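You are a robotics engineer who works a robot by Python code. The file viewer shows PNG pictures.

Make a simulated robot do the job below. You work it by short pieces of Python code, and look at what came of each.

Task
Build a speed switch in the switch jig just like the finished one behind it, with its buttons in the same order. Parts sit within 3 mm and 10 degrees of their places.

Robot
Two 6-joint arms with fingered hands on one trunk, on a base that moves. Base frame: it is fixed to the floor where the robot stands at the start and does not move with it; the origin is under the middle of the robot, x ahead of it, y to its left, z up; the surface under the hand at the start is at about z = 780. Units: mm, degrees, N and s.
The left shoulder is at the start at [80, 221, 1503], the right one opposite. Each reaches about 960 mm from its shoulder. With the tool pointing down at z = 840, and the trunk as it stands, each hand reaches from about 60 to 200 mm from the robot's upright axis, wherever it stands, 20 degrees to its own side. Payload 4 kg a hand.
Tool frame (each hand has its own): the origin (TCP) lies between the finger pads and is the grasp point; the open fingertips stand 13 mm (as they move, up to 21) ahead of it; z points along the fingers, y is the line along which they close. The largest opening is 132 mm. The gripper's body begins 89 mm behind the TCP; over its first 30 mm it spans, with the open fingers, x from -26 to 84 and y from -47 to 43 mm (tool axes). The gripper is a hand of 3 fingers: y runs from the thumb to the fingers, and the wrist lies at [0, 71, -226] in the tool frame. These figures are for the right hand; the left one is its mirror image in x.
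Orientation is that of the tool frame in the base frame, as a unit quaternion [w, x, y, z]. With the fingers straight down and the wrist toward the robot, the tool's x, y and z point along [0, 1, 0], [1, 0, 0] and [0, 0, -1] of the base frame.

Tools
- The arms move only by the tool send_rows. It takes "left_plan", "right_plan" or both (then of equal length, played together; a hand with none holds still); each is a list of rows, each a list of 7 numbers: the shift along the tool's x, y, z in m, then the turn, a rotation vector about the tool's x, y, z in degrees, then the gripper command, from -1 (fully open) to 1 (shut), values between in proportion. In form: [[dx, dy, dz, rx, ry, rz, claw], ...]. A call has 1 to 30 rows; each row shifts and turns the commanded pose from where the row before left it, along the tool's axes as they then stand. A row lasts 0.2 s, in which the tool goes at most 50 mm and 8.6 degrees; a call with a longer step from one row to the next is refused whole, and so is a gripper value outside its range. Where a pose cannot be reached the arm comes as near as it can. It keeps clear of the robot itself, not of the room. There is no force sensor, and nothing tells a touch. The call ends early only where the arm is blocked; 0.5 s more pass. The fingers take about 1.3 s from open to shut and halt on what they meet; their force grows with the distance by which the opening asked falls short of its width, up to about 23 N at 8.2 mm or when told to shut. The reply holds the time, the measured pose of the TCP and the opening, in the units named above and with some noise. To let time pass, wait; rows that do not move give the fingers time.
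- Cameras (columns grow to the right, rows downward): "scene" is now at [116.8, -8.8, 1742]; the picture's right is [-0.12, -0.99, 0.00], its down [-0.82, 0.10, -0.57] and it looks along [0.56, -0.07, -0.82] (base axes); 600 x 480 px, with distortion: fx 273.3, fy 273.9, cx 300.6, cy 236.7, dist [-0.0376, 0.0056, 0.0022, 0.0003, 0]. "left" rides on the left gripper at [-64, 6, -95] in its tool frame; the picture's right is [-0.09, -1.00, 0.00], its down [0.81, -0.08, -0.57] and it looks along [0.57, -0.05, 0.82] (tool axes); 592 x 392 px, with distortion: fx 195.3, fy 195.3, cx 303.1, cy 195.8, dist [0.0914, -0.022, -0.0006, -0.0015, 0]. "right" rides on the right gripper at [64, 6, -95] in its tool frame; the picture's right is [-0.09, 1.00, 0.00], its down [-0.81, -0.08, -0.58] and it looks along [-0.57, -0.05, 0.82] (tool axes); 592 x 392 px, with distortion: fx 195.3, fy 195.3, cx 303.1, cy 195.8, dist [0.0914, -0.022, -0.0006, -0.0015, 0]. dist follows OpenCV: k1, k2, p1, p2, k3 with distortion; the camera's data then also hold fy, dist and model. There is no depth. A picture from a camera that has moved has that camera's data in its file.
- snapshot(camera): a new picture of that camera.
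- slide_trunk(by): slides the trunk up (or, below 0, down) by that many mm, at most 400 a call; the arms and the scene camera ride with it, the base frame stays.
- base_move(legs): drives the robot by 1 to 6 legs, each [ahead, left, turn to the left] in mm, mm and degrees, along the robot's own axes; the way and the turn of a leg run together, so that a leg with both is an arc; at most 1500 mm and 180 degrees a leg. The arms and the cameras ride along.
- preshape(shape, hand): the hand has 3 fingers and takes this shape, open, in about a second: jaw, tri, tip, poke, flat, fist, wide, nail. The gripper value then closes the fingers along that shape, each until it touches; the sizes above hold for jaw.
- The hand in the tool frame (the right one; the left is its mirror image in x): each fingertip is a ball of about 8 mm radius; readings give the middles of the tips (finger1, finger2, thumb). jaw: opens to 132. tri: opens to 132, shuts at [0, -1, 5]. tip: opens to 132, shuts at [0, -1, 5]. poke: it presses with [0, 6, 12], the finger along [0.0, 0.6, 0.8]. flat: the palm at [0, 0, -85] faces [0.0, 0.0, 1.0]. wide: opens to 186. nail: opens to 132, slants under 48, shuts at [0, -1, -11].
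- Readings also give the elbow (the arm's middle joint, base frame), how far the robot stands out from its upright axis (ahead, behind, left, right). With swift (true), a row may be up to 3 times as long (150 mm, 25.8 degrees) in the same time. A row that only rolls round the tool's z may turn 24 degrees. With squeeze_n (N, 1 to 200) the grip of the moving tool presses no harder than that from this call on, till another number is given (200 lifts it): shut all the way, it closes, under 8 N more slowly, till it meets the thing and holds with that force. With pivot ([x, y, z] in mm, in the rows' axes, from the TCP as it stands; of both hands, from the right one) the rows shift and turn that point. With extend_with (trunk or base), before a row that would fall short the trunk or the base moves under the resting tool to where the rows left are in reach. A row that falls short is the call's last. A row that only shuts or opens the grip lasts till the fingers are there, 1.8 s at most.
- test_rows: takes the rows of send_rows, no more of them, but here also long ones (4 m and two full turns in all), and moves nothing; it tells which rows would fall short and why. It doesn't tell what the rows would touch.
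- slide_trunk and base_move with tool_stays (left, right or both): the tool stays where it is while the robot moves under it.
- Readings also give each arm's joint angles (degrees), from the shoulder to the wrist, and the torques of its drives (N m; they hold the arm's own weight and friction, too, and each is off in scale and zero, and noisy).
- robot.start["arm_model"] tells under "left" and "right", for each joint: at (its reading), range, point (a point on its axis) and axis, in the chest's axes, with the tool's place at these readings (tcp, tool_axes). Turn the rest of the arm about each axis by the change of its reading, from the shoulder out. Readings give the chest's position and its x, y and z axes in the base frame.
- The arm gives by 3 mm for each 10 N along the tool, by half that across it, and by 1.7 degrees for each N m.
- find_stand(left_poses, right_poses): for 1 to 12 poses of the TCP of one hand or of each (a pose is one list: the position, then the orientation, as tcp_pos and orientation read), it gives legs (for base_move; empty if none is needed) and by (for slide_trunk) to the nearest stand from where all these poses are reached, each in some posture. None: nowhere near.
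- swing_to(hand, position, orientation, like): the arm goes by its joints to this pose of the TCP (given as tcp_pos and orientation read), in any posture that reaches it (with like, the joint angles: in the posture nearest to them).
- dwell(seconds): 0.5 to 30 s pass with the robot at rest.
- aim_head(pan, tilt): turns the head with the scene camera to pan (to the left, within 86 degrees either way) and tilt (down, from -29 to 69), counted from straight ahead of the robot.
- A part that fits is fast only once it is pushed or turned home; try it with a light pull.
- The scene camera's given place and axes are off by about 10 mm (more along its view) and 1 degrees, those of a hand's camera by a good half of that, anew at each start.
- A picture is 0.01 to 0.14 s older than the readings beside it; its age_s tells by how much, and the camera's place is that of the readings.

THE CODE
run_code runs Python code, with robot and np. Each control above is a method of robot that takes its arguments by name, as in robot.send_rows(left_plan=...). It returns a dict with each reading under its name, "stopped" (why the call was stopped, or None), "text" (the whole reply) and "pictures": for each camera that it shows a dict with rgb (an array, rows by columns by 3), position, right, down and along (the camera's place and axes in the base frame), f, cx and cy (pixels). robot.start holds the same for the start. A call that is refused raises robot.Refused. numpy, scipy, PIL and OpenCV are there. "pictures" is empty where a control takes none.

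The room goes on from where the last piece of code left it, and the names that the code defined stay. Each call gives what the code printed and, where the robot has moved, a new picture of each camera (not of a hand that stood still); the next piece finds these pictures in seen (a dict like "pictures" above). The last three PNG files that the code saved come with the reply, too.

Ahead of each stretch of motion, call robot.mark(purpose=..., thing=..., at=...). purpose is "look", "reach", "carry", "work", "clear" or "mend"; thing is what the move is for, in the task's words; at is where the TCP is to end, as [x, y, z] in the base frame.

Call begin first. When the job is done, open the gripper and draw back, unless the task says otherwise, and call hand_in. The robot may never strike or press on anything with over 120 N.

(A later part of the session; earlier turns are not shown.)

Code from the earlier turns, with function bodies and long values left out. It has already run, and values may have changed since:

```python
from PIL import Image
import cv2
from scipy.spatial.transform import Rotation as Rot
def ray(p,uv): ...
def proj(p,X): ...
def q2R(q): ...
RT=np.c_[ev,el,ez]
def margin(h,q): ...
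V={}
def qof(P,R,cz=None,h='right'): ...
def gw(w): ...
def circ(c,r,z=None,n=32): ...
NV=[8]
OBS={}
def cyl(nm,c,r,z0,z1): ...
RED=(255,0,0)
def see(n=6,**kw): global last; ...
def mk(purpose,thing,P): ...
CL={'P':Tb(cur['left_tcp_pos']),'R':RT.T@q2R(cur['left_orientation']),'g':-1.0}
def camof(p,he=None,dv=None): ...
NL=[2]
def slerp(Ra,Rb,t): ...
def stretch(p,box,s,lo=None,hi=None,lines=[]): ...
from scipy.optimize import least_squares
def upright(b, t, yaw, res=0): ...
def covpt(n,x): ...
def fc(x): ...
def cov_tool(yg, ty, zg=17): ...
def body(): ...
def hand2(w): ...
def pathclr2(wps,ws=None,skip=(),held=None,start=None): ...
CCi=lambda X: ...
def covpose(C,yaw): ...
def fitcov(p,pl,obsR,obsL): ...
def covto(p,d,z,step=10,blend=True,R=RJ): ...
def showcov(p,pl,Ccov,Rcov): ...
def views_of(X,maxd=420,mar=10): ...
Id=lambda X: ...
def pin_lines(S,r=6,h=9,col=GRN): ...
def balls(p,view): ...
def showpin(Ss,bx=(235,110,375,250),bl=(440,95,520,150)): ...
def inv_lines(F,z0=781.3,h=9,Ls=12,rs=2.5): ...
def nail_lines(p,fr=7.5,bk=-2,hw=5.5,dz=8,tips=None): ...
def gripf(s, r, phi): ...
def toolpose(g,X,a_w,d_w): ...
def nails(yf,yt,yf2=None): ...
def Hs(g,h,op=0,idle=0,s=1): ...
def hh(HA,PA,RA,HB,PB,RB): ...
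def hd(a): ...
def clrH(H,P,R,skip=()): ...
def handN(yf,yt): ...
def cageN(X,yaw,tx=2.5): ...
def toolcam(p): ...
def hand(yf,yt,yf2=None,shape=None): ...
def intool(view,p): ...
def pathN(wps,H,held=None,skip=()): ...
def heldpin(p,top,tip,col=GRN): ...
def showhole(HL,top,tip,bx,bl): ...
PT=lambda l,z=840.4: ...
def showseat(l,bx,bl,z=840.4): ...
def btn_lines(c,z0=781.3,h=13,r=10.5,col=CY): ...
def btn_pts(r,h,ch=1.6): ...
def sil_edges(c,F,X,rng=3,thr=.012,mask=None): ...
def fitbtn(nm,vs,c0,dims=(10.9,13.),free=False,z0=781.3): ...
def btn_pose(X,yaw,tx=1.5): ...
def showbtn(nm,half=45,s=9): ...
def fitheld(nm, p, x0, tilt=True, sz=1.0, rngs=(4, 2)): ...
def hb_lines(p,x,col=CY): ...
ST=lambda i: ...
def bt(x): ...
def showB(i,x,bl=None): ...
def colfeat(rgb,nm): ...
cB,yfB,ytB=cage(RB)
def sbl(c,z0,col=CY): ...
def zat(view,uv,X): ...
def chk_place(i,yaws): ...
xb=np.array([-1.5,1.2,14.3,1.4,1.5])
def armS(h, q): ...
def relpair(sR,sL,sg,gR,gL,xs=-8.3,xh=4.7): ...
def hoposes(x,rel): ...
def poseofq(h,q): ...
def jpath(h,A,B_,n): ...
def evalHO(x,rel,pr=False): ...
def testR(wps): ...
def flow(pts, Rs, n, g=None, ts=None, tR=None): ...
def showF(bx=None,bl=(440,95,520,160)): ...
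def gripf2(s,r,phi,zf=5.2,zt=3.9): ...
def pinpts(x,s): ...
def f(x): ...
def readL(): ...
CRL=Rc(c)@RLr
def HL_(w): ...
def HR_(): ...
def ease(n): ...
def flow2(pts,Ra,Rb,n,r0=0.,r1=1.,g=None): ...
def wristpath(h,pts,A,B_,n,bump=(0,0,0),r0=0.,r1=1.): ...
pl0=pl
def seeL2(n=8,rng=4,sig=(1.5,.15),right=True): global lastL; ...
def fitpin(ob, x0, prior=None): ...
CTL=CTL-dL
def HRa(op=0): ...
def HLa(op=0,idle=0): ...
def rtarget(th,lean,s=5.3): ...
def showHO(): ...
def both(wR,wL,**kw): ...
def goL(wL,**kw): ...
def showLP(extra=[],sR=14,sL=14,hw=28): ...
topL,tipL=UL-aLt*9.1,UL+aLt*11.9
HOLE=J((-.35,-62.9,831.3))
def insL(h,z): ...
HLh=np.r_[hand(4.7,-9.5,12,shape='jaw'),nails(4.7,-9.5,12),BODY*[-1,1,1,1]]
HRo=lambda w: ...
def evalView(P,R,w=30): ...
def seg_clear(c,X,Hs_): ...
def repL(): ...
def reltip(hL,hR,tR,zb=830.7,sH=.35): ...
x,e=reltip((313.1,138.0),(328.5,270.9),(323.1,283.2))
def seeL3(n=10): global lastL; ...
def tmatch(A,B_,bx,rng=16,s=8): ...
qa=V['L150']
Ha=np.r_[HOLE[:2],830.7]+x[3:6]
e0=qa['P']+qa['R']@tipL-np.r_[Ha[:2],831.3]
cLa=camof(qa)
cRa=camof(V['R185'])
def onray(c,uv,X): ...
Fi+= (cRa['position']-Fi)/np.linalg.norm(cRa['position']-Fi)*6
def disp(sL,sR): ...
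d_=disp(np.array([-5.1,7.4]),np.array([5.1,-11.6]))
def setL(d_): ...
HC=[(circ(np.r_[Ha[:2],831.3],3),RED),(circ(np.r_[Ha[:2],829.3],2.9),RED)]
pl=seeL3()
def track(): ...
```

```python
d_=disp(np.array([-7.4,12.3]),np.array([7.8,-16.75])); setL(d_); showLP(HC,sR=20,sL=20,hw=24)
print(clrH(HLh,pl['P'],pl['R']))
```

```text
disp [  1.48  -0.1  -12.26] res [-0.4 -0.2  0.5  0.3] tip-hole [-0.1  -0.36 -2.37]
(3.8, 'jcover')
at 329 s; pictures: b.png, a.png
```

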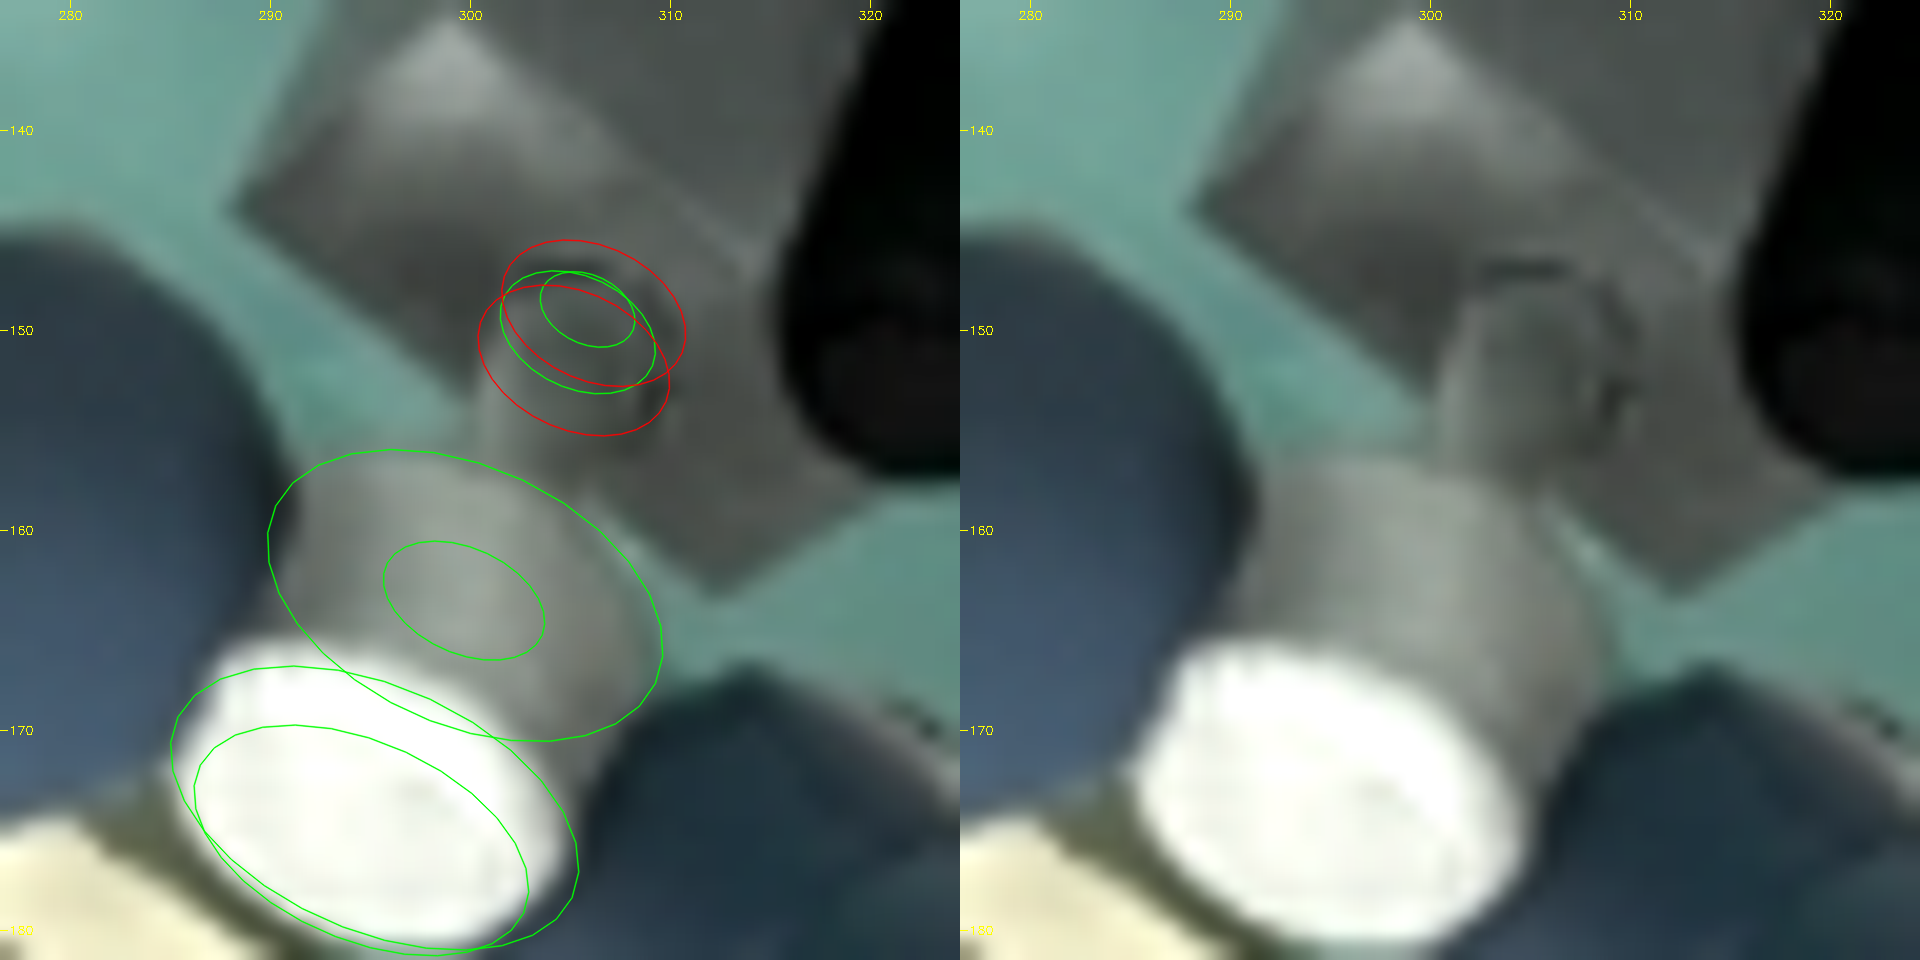

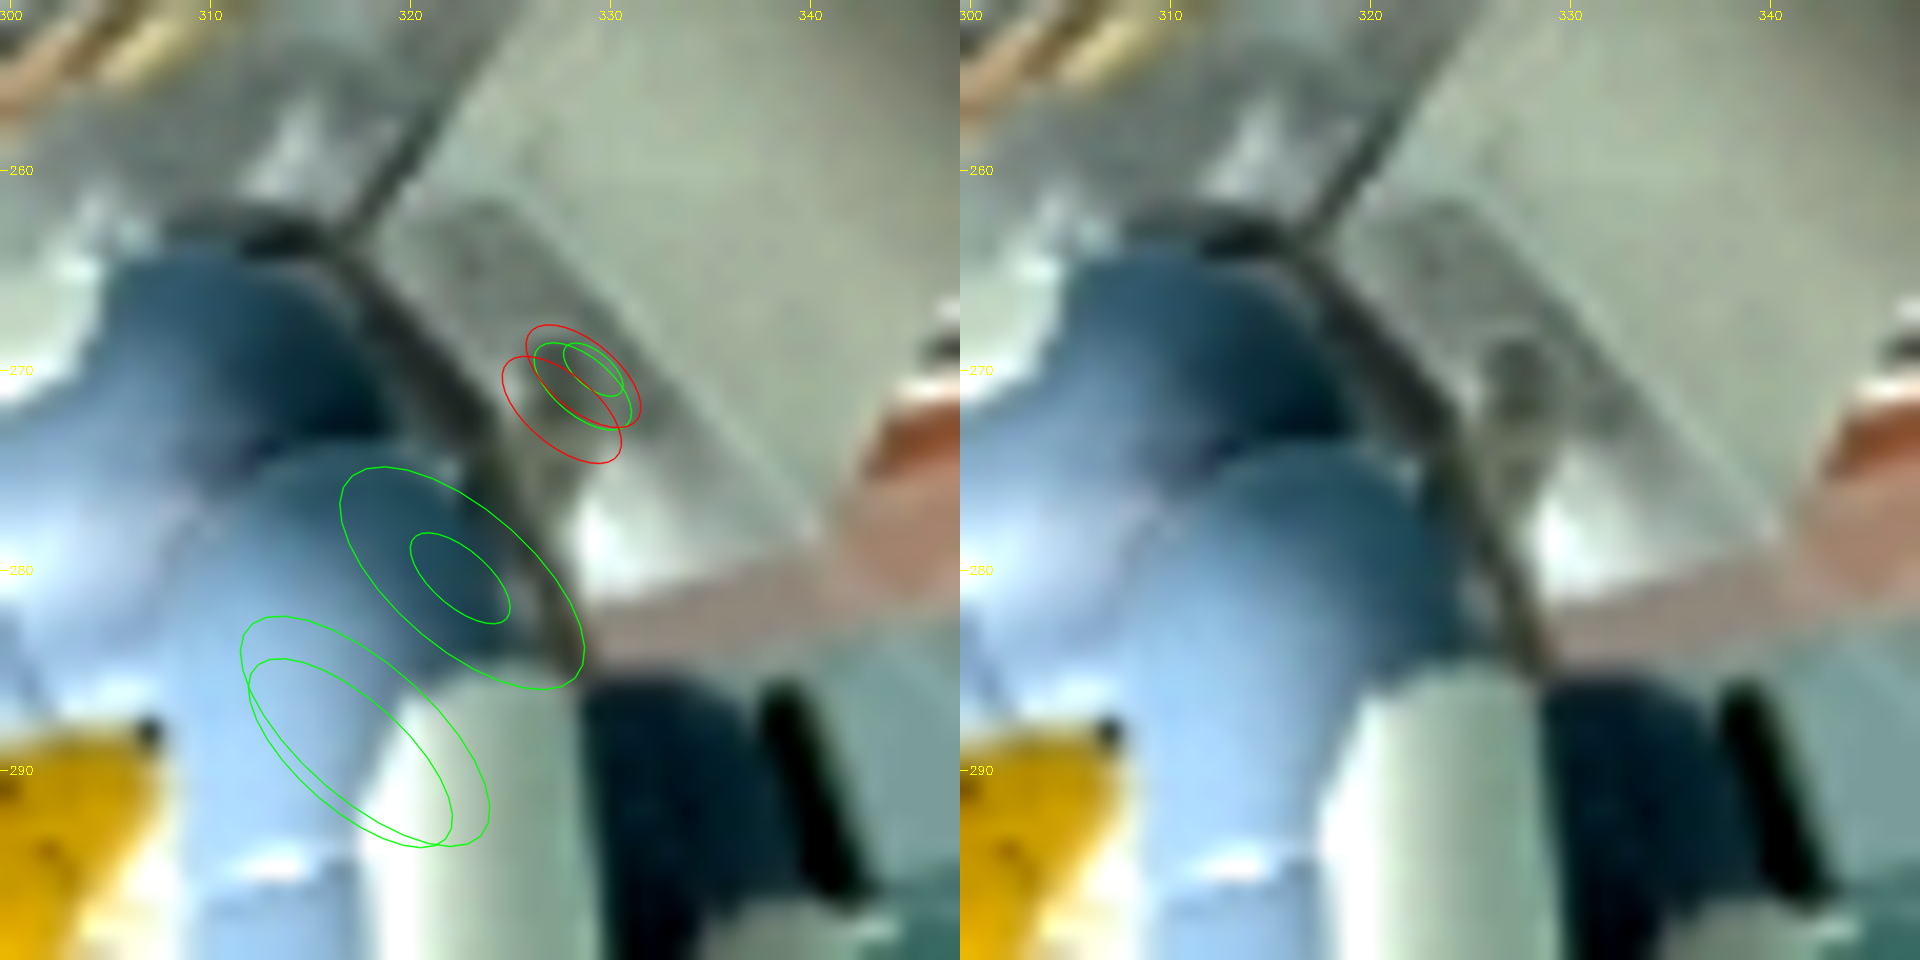

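```python
r=goL([(CL['P']+[0,.2,-2.8],None,None,1.4)])
p=see(10); pl=seeL3()
a1,b=track(); d_=disp((b[0][0]+b[1][0])/2,a1[0]); setL(d_); showLP(HC,sR=20,sL=20,hw=24); print(clrH(HLh,pl['P'],pl['R']))
```

```text
t 329.4 stop None T [ 82.3 -67.6 848.3] rot [-28.8   7.8  34.1] w 1.4 q [ -52.2   26.8   76.1   -6.9  -70.2 -118.8] chest 1341.9
 pnp n 167 med 0.27 dv [-0.34  1.51  0.66 -0.01  0.02  0.05] sd [0.27 0.26 0.24]
  R188 tool [ 130.15 -135.57  849.19] cmd-tool [2.65 0.87 1.41] roterr [0.03 0.15 0.06] tips [[12.2, 22.5, 6.2], [-12.4, 23.1, 5.1], [0.3, -24.0, 3.4]]
  L153 tool [ 80.82 -65.6  850.13] cmd-tool [ 2.33 -0.03 -2.06] tips [[-11.7, 12.2, 6.4], [11.7, 4.7, 3.6], [0.2, -8.6, 4.0]]
(array([  8.38, -19.62]), 0.937) [(array([16.,  1.]), 0.798), (array([ 0.25, 11.62]), 0.721), (array([-11.75,  19.5 ]), 0.954)]
disp [  0.41  -9.38 -11.  ] res [-20.5  -8.8  27.1  15.2] tip-hole [-1.16 -9.63 -1.12]
(5.3, 'jcover')
at 329 s; pictures: scene, b.png, a.png
```

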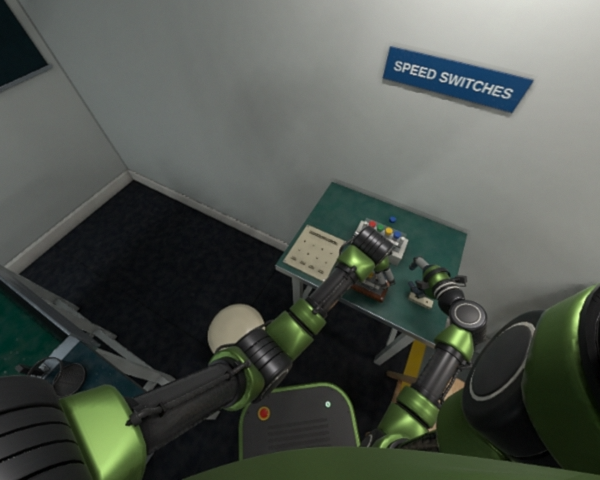

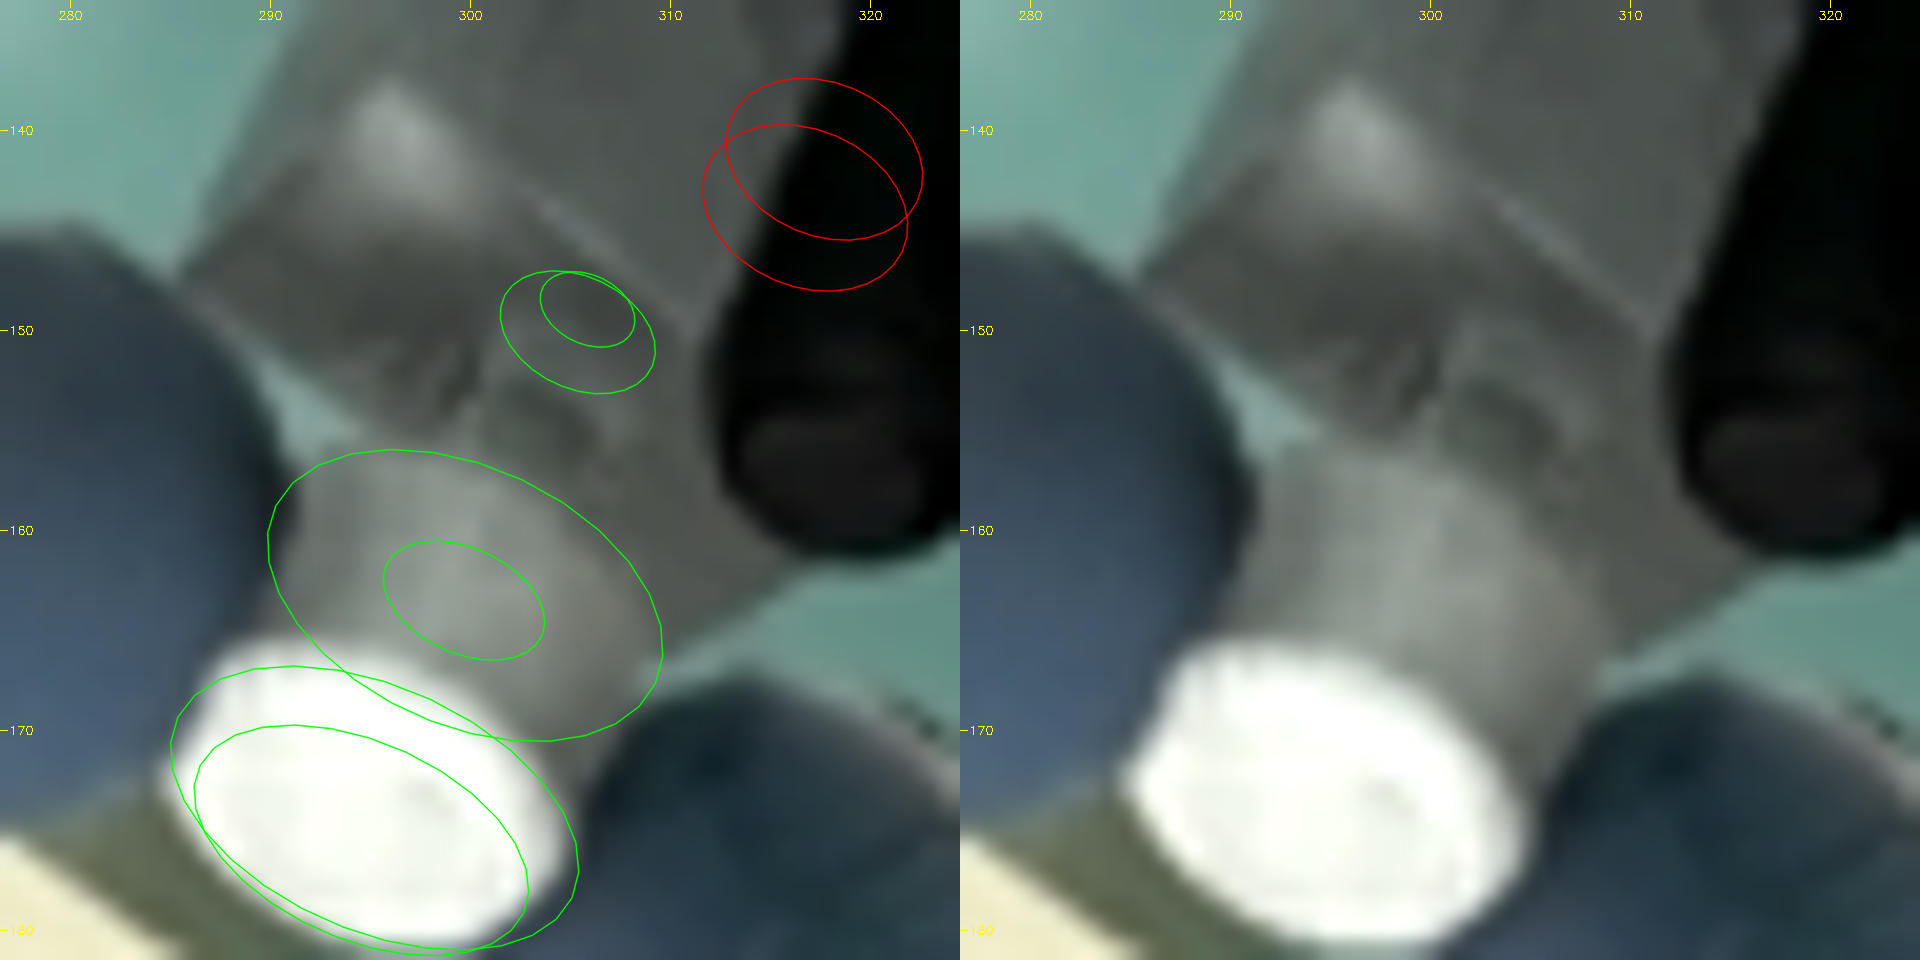

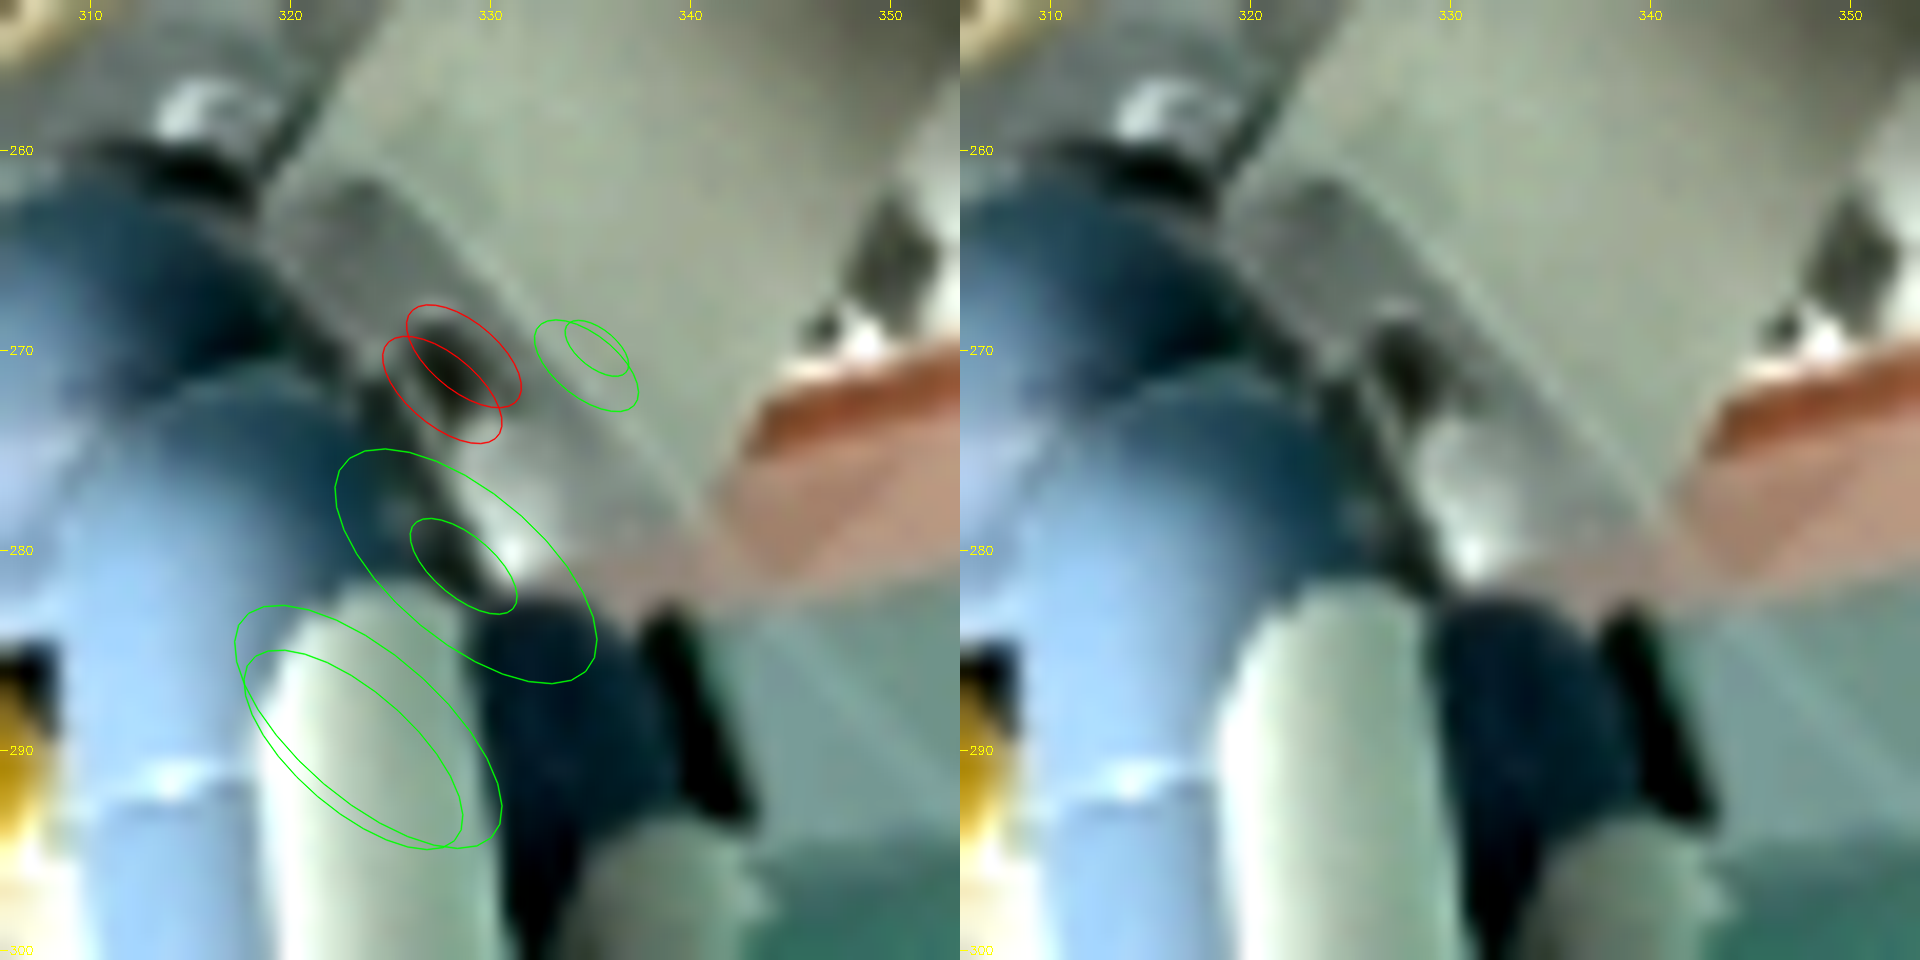

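```python
d_=disp(np.array([-10.2,15.4]),a1[0]); setL(d_); print(clrH(HLh,pl['P'],pl['R']))
Pkeep=pl['P'].copy()
mk('clear','screw (cover pin)',pl['P'])
r=goL([(None,None,gw(14))])
p=see(10); pl=seeL3(); setL(d_)
def showseat2(z=840.5,sR=20,sL=20,hw=24):
    L=pin_lines(np.r_[Ha[:2],z]); X=np.r_[Ha[:2],836]
    for view,fn,s in ((pl,'b.png',sL),(p,'a.png',sR)):
        u_=proj(camof(view),X); bx=(int(u_[0]-hw),int(u_[1]-hw),int(u_[0]+hw),int(u_[1]+hw))
        Image.fromarray(np.concatenate([stretch(view,bx,s,lines=L),stretch(view,bx,s)],1)).save(fn)
showseat2()
```

```text
disp [  1.92   0.94 -14.62] res [-0.2 -0.1  0.2  0.1] tip-hole [ 0.35  0.69 -4.73]
(1.4, 'jcover')
t 330.7 stop None T [ 82.6 -66.5 849.3] rot [-28.9   7.6  34. ] w 15.4 q [ -52.2   26.8   76.2   -6.8  -70.1 -118.8] chest 1342.0
 pnp n 164 med 0.2 dv [-0.28  1.66  0.59  0.02  0.04  0.04] sd [0.27 0.25 0.25]
  R189 tool [ 130.03 -135.46  849.25] cmd-tool [2.77 0.76 1.35] roterr [0.05 0.16 0.05] tips [[12.2, 22.5, 6.2], [-12.4, 23.1, 5.1], [0.3, -24.0, 3.4]]
  L154 tool [ 79.53 -66.02 851.44] cmd-tool [ 3.61  0.39 -3.37] tips [[-11.4, 16.1, 5.4], [12.4, 14.0, 4.6], [-0.5, -16.2, 3.9]]
at 331 s; pictures: scene, left, b.png, a.png
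```

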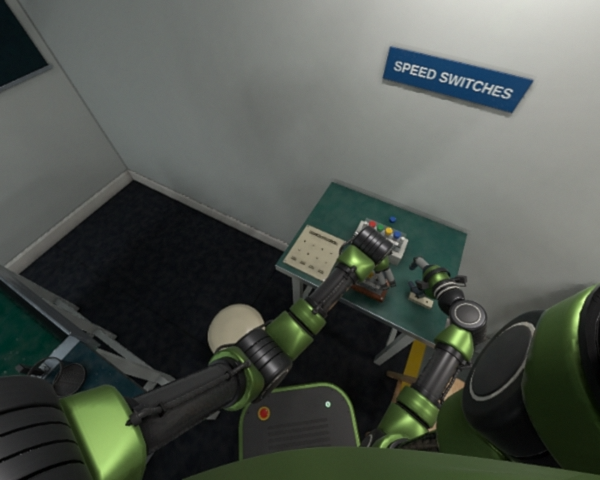

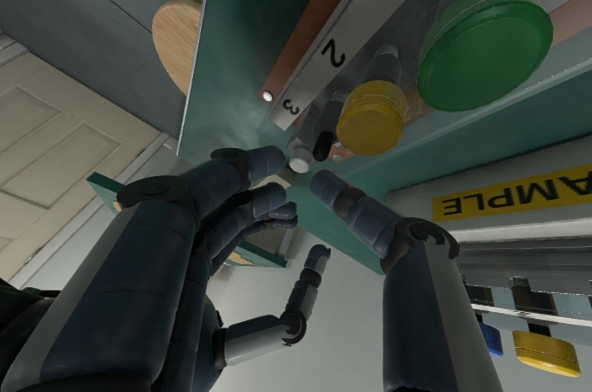

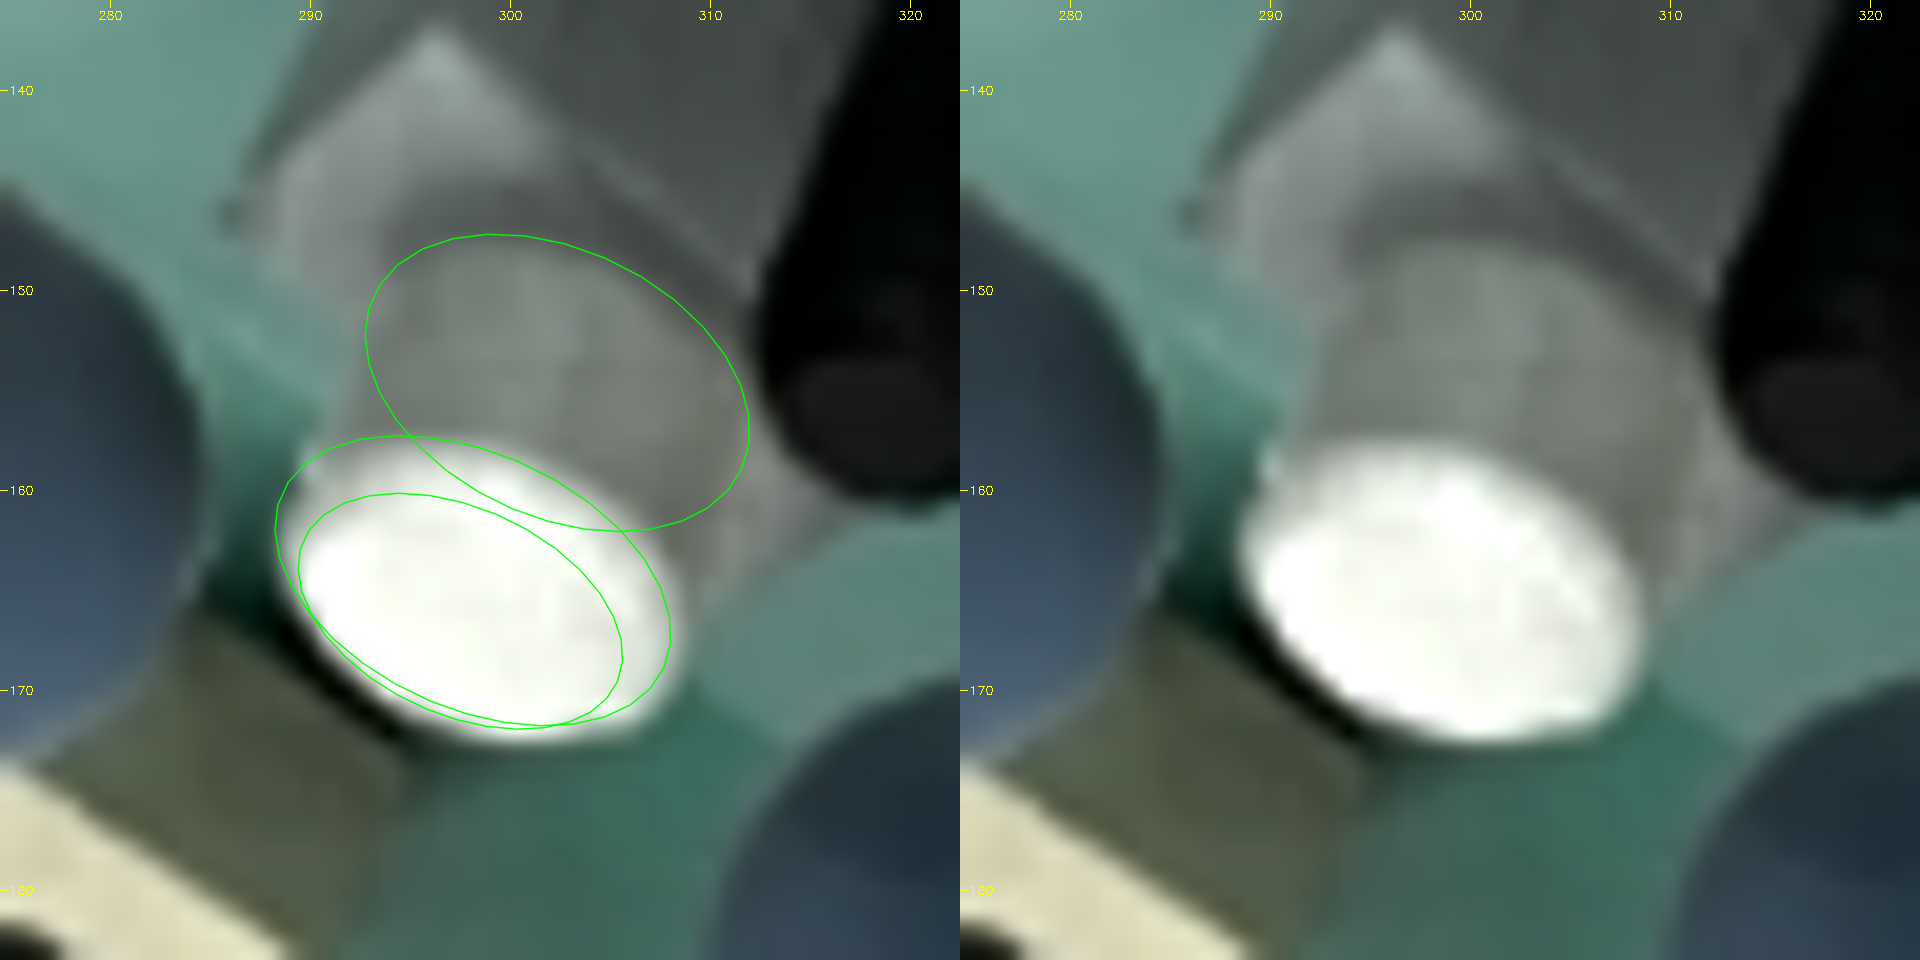

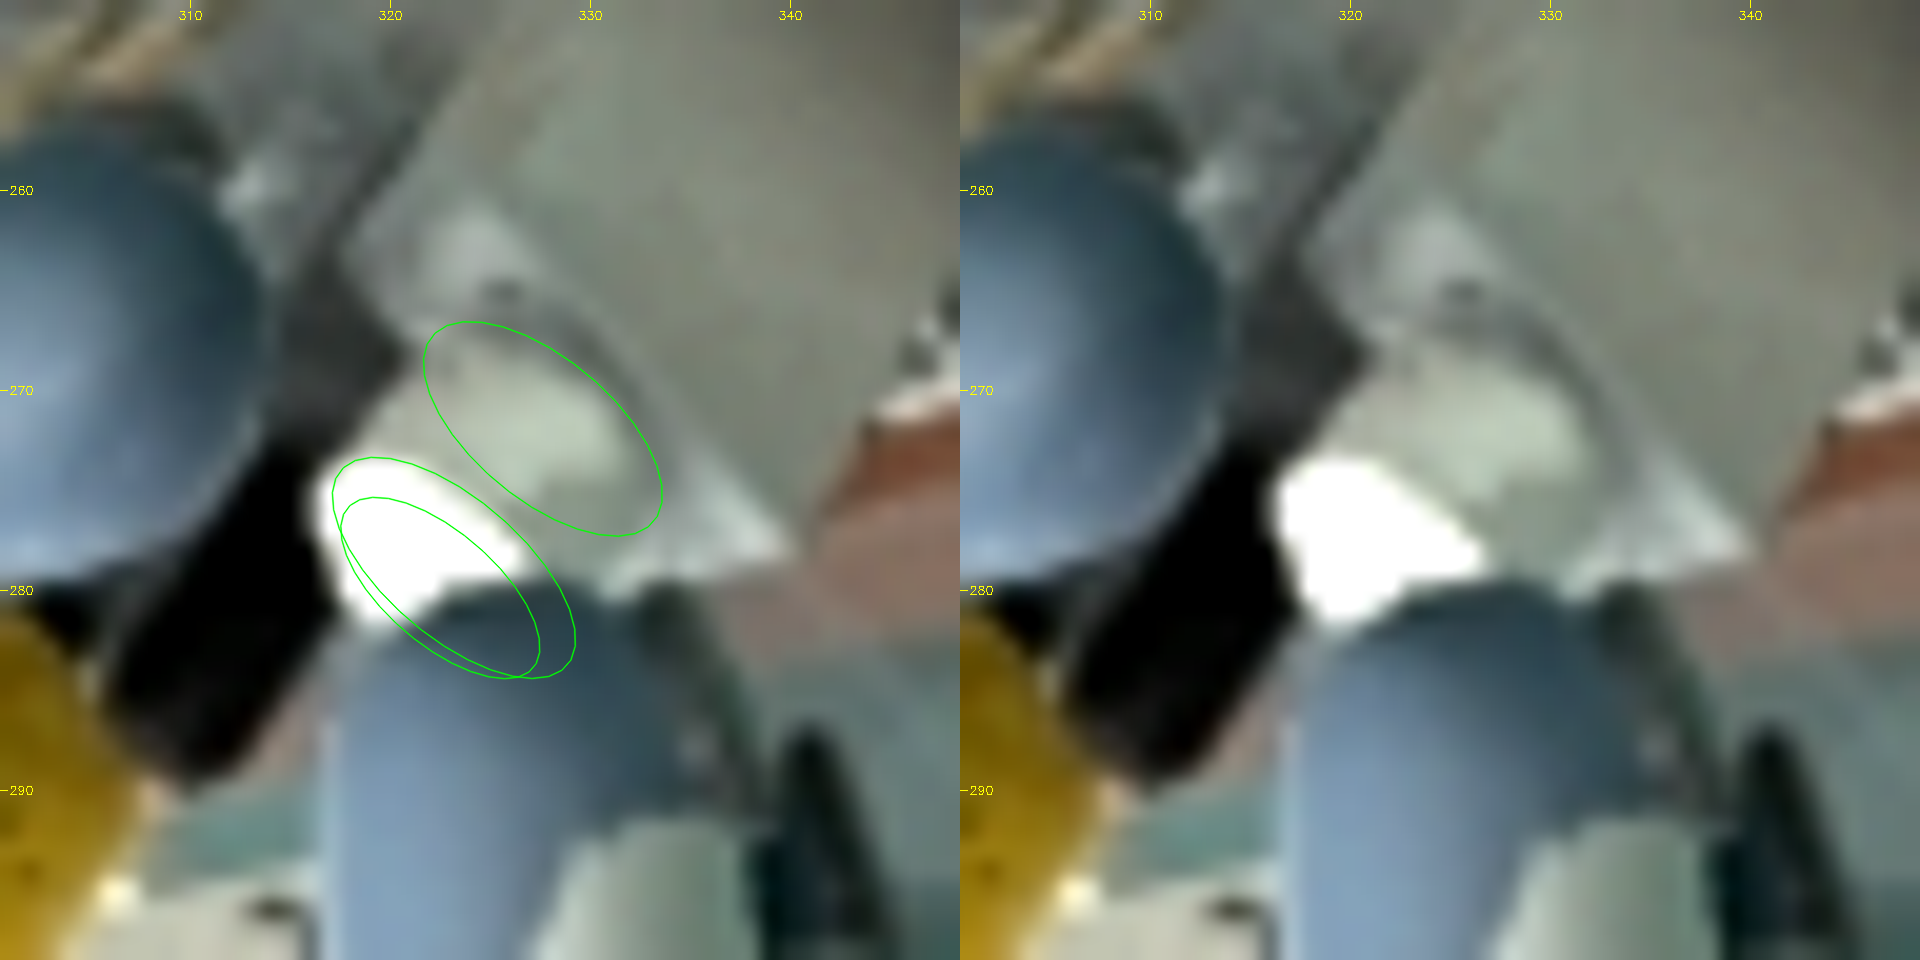

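```python
OBS['pinR']=OBS['pinL'].__class__ if False else None; OBS.pop('pinR')
P0=CL['P'].copy()
mk('work','screw (cover pin)',Pkeep+[0,0,1.5])
r=goL([(P0+[-.3,-.5,6.5],None,None,7),(None,None,1.0),(P0+[-.3,-.5,1.2],None,None,1.8)],squeeze_n=12)
p=see(10); pl=seeL3(); a1,b=track(); showseat2(sR=16,sL=16,hw=30)
```

```text
t 332.6 stop None T [ 80.5 -69.7 851.8] rot [-29.    7.6  34.2] w 0.0 q [ -52.3   26.8   76.6   -6.8  -70.6 -118.7] chest 1342.5
 pnp n 165 med 0.28 dv [-0.2   1.61  0.44 -0.   -0.03  0.08] sd [0.25 0.26 0.23]
  R190 tool [ 130.11 -135.66  849.09] cmd-tool [2.69 0.96 1.51] roterr [0.04 0.08 0.09] tips [[12.2, 22.5, 6.2], [-12.4, 23.1, 5.1], [0.3, -24.0, 3.4]]
  L155 tool [ 77.57 -69.62 850.92] cmd-tool [ 5.27  3.49 -1.65] tips [[-12.0, 4.8, 5.0], [12.2, 3.7, 4.6], [-0.3, -5.6, 1.9]]
(array([  7.  , -16.88]), 0.952) [(array([-4., 12.]), 0.862), (array([7.88, 7.12]), 0.742), (array([-3.62, 15.12]), 0.938)]
at 333 s; pictures: scene, left, b.png, a.png
```

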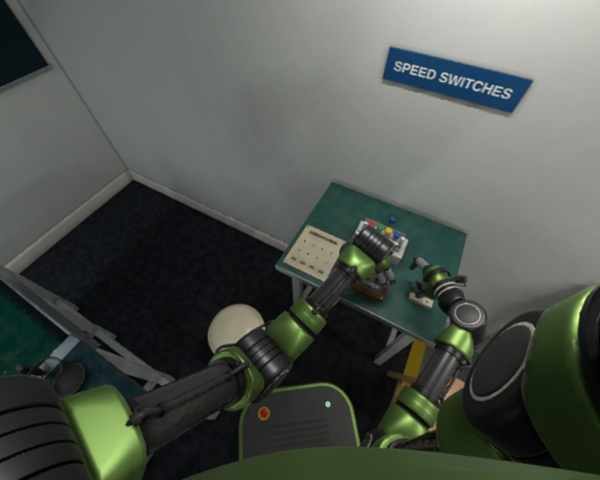

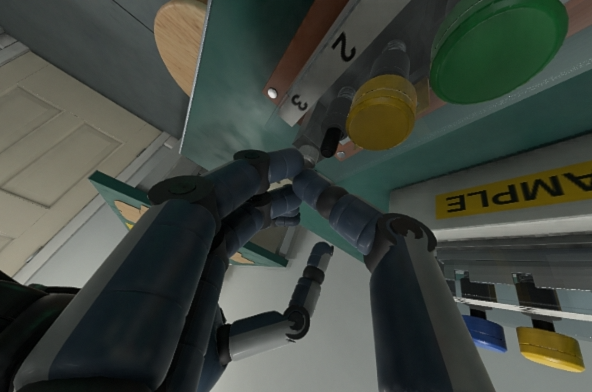

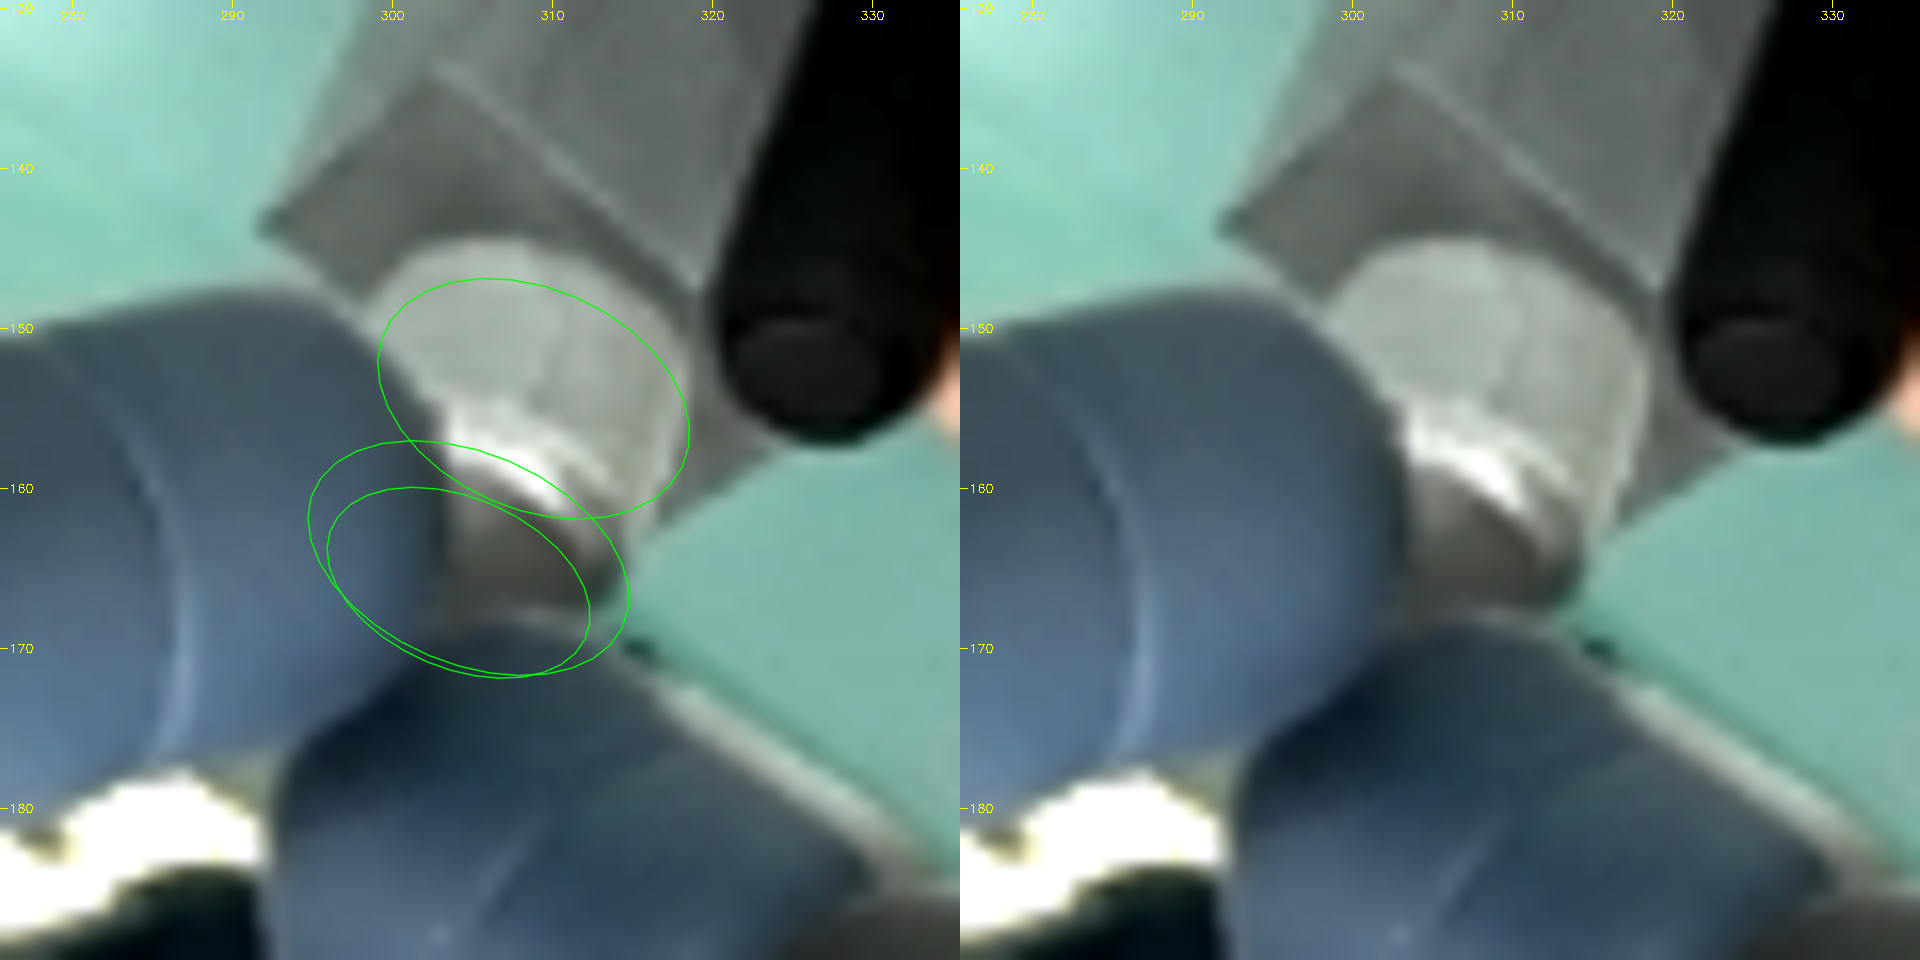

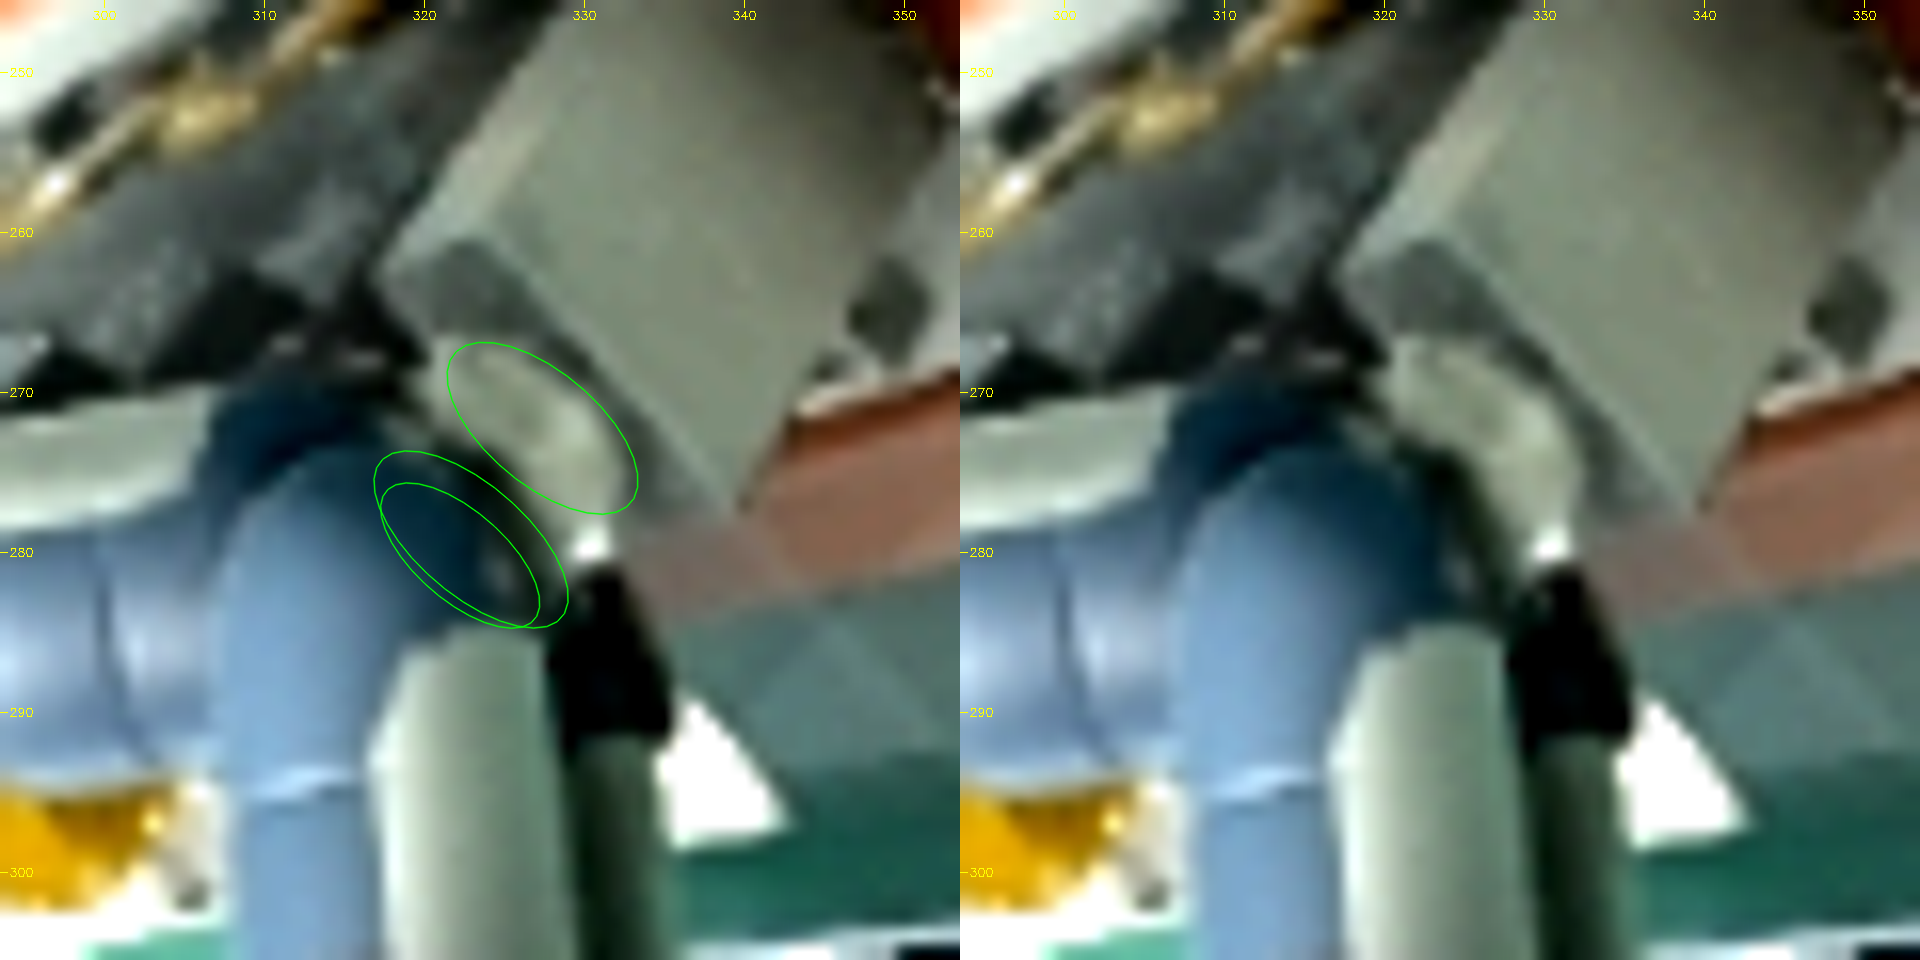

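```python
cyl('pinR',np.r_[Ha[:2]],6,831.3,840.8)
print(ST(3),xb,cB)
b_,t_=bt(xb); Rpl=upright(b_,t_,184); print(Rpl)
Rpark=pl0['fix'][1]; Rpark=RT.T@q2R(V['L1']['quat'])
```

```text
[ 75.85 -43.96 844.7 ] [-1.5  1.2 14.3  1.4  1.5] [0.   2.23 4.4 ]
[[ 0.07 -1.   -0.03]
 [-1.   -0.07  0.02]
 [-0.03  0.02 -1.  ]]
at 333 s; pictures: none, as the robot has not moved
```

```python
xb0=np.array([0,1.5,14.2,1.4,0]); b_,t_=bt(xb0); chk_place(3,(150,160,170,180,190))
Rpl=upright(b_,t_,175); Ppl=ST(3)-[0,0,7.7]-Rpl@b_
def evalPark(P,R,w=100):
    X=ST(3); c=P+R@CTL; d=CRL@R.T@(X-c); uv=np.array([303+195*d[0]/d[2],196+195*d[1]/d[2]]); H=HL_(w)
    return dict(cam=c.round(0),uv=uv.round(0),dist=round(np.linalg.norm(X-c)),el=round(np.degrees(np.arcsin((c-X)[2]/np.linalg.norm(X-c)))),own=round(seg_clear(c,X,[(H,P,R)]),1),right=round(seg_clear(c,X-[0,0,5],[(HRo(15),Ppl+[0,0,8],Rpl)]),1),pair=round(hh(HRo(30),Ppl,Rpl,H,P,R)),clr=clrH(H,P,R),m=round(margin('left',qof(P,R,h='left'))))
print(np.degrees(Rot.from_matrix(CL['R'].T@Rpark).magnitude()))
for s in (0,.25,.5,.75):
    R=slerp(CL['R'],Rpark,s)
    for P in ([-20,60,850],[-30,30,840],[-40,20,860]):
        print(s,P,evalPark(np.array(P,float),R,60))
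```

```text
150 20 16 [(-6.3, 'jb2'), (-5.2, 'jb2')]
160 25 21 [(-3.6, 'jb2'), (-1.2, 'jb2')]
170 24 20 [(-0.6, 'jb2'), (2.7, 'jb2')]
180 19 17 [(2.6, 'jb2'), (6.5, 'jb2')]
190 9 7 [(1.6, 'pinR'), (5.3, 'pinR')]
165.61007024087553
0 [-20, 60, 850] {'cam': array([-57., 147., 908.]), 'uv': array([314., 251.]), 'dist': 241, 'el': 15, 'own': np.float64(21.5), 'right': np.float64(0.4), 'pair': 82, 'clr': (27.8, 'jcover'), 'm': 38}
0 [-30, 30, 840] {'cam': array([-67., 117., 898.]), 'uv': array([336., 263.]), 'dist': 221, 'el': 14, 'own': np.float64(19.2), 'right': np.float64(0.9), 'pair': 75, 'clr': (25.6, 'jcover'), 'm': 39}
0 [-40, 20, 860] {'cam': array([-77., 107., 918.]), 'uv': array([352., 248.]), 'dist': 227, 'el': 19, 'own': np.float64(18.4), 'right': np.float64(-0.7), 'pair': 66, 'clr': (43.2, 'jcover'), 'm': 35}
0.25 [-20, 60, 850] {'cam': array([-55., 124., 933.]), 'uv': array([357., 261.]), 'dist': 231, 'el': 23, 'own': np.float64(14.8), 'right': np.float64(-0.9), 'pair': 68, 'clr': (28.8, 'jcover'), 'm': 21}
0.25 [-30, 30, 840] {'cam': array([-65.,  94., 923.]), 'uv': array([383., 253.]), 'dist': 212, 'el': 22, 'own': np.float64(8.5), 'right': np.float64(-0.7), 'pair': 51, 'clr': (33.5, 'jcover'), 'm': 27}
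0.25 [-40, 20, 860] {'cam': array([-75.,  84., 943.]), 'uv': array([385., 230.]), 'dist': 221, 'el': 26, 'own': np.float64(2.3), 'right': np.float64(-2.2), 'pair': 43, 'clr': (50.6, 'jcover'), 'm': 28}
0.5 [-20, 60, 850] {'cam': array([-71.,  95., 942.]), 'uv': array([399., 238.]), 'dist': 224, 'el': 26, 'own': np.float64(0.0), 'right': np.float64(-2.3), 'pair': 44, 'clr': (39.2, 'table'), 'm': 9}
0.5 [-30, 30, 840] {'cam': array([-81.,  65., 932.]), 'uv': array([412., 210.]), 'dist': 210, 'el': 25, 'own': np.float64(-5.9), 'right': np.float64(-0.8), 'pair': 25, 'clr': (39.2, 'table'), 'm': 20}
0.5 [-40, 20, 860] {'cam': array([-91.,  55., 952.]), 'uv': array([396., 193.]), 'dist': 221, 'el': 29, 'own': np.float64(-3.1), 'right': np.float64(-1.3), 'pair': 27, 'clr': (59.8, 'table'), 'm': 18}
0.75 [-20, 60, 850] {'cam': array([-95.,  74., 930.]), 'uv': array([412., 190.]), 'dist': 224, 'el': 22, 'own': np.float64(2.0), 'right': np.float64(-0.0), 'pair': 44, 'clr': (34.3, 'table'), 'm': 13}
0.75 [-30, 30, 840] {'cam': array([-105.,   44.,  920.]), 'uv': array([400., 160.]), 'dist': 215, 'el': 21, 'own': np.float64(13.0), 'right': np.float64(1.6), 'pair': 40, 'clr': (27.7, 'table'), 'm': 0}
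0.75 [-40, 20, 860] {'cam': array([-115.,   34.,  940.]), 'uv': array([378., 160.]), 'dist': 227, 'el': 25, 'own': np.float64(9.1), 'right': np.float64(2.0), 'pair': 38, 'clr': (50.0, 'table'), 'm': 27}
at 333 s; pictures: none, as the robot has not moved
```

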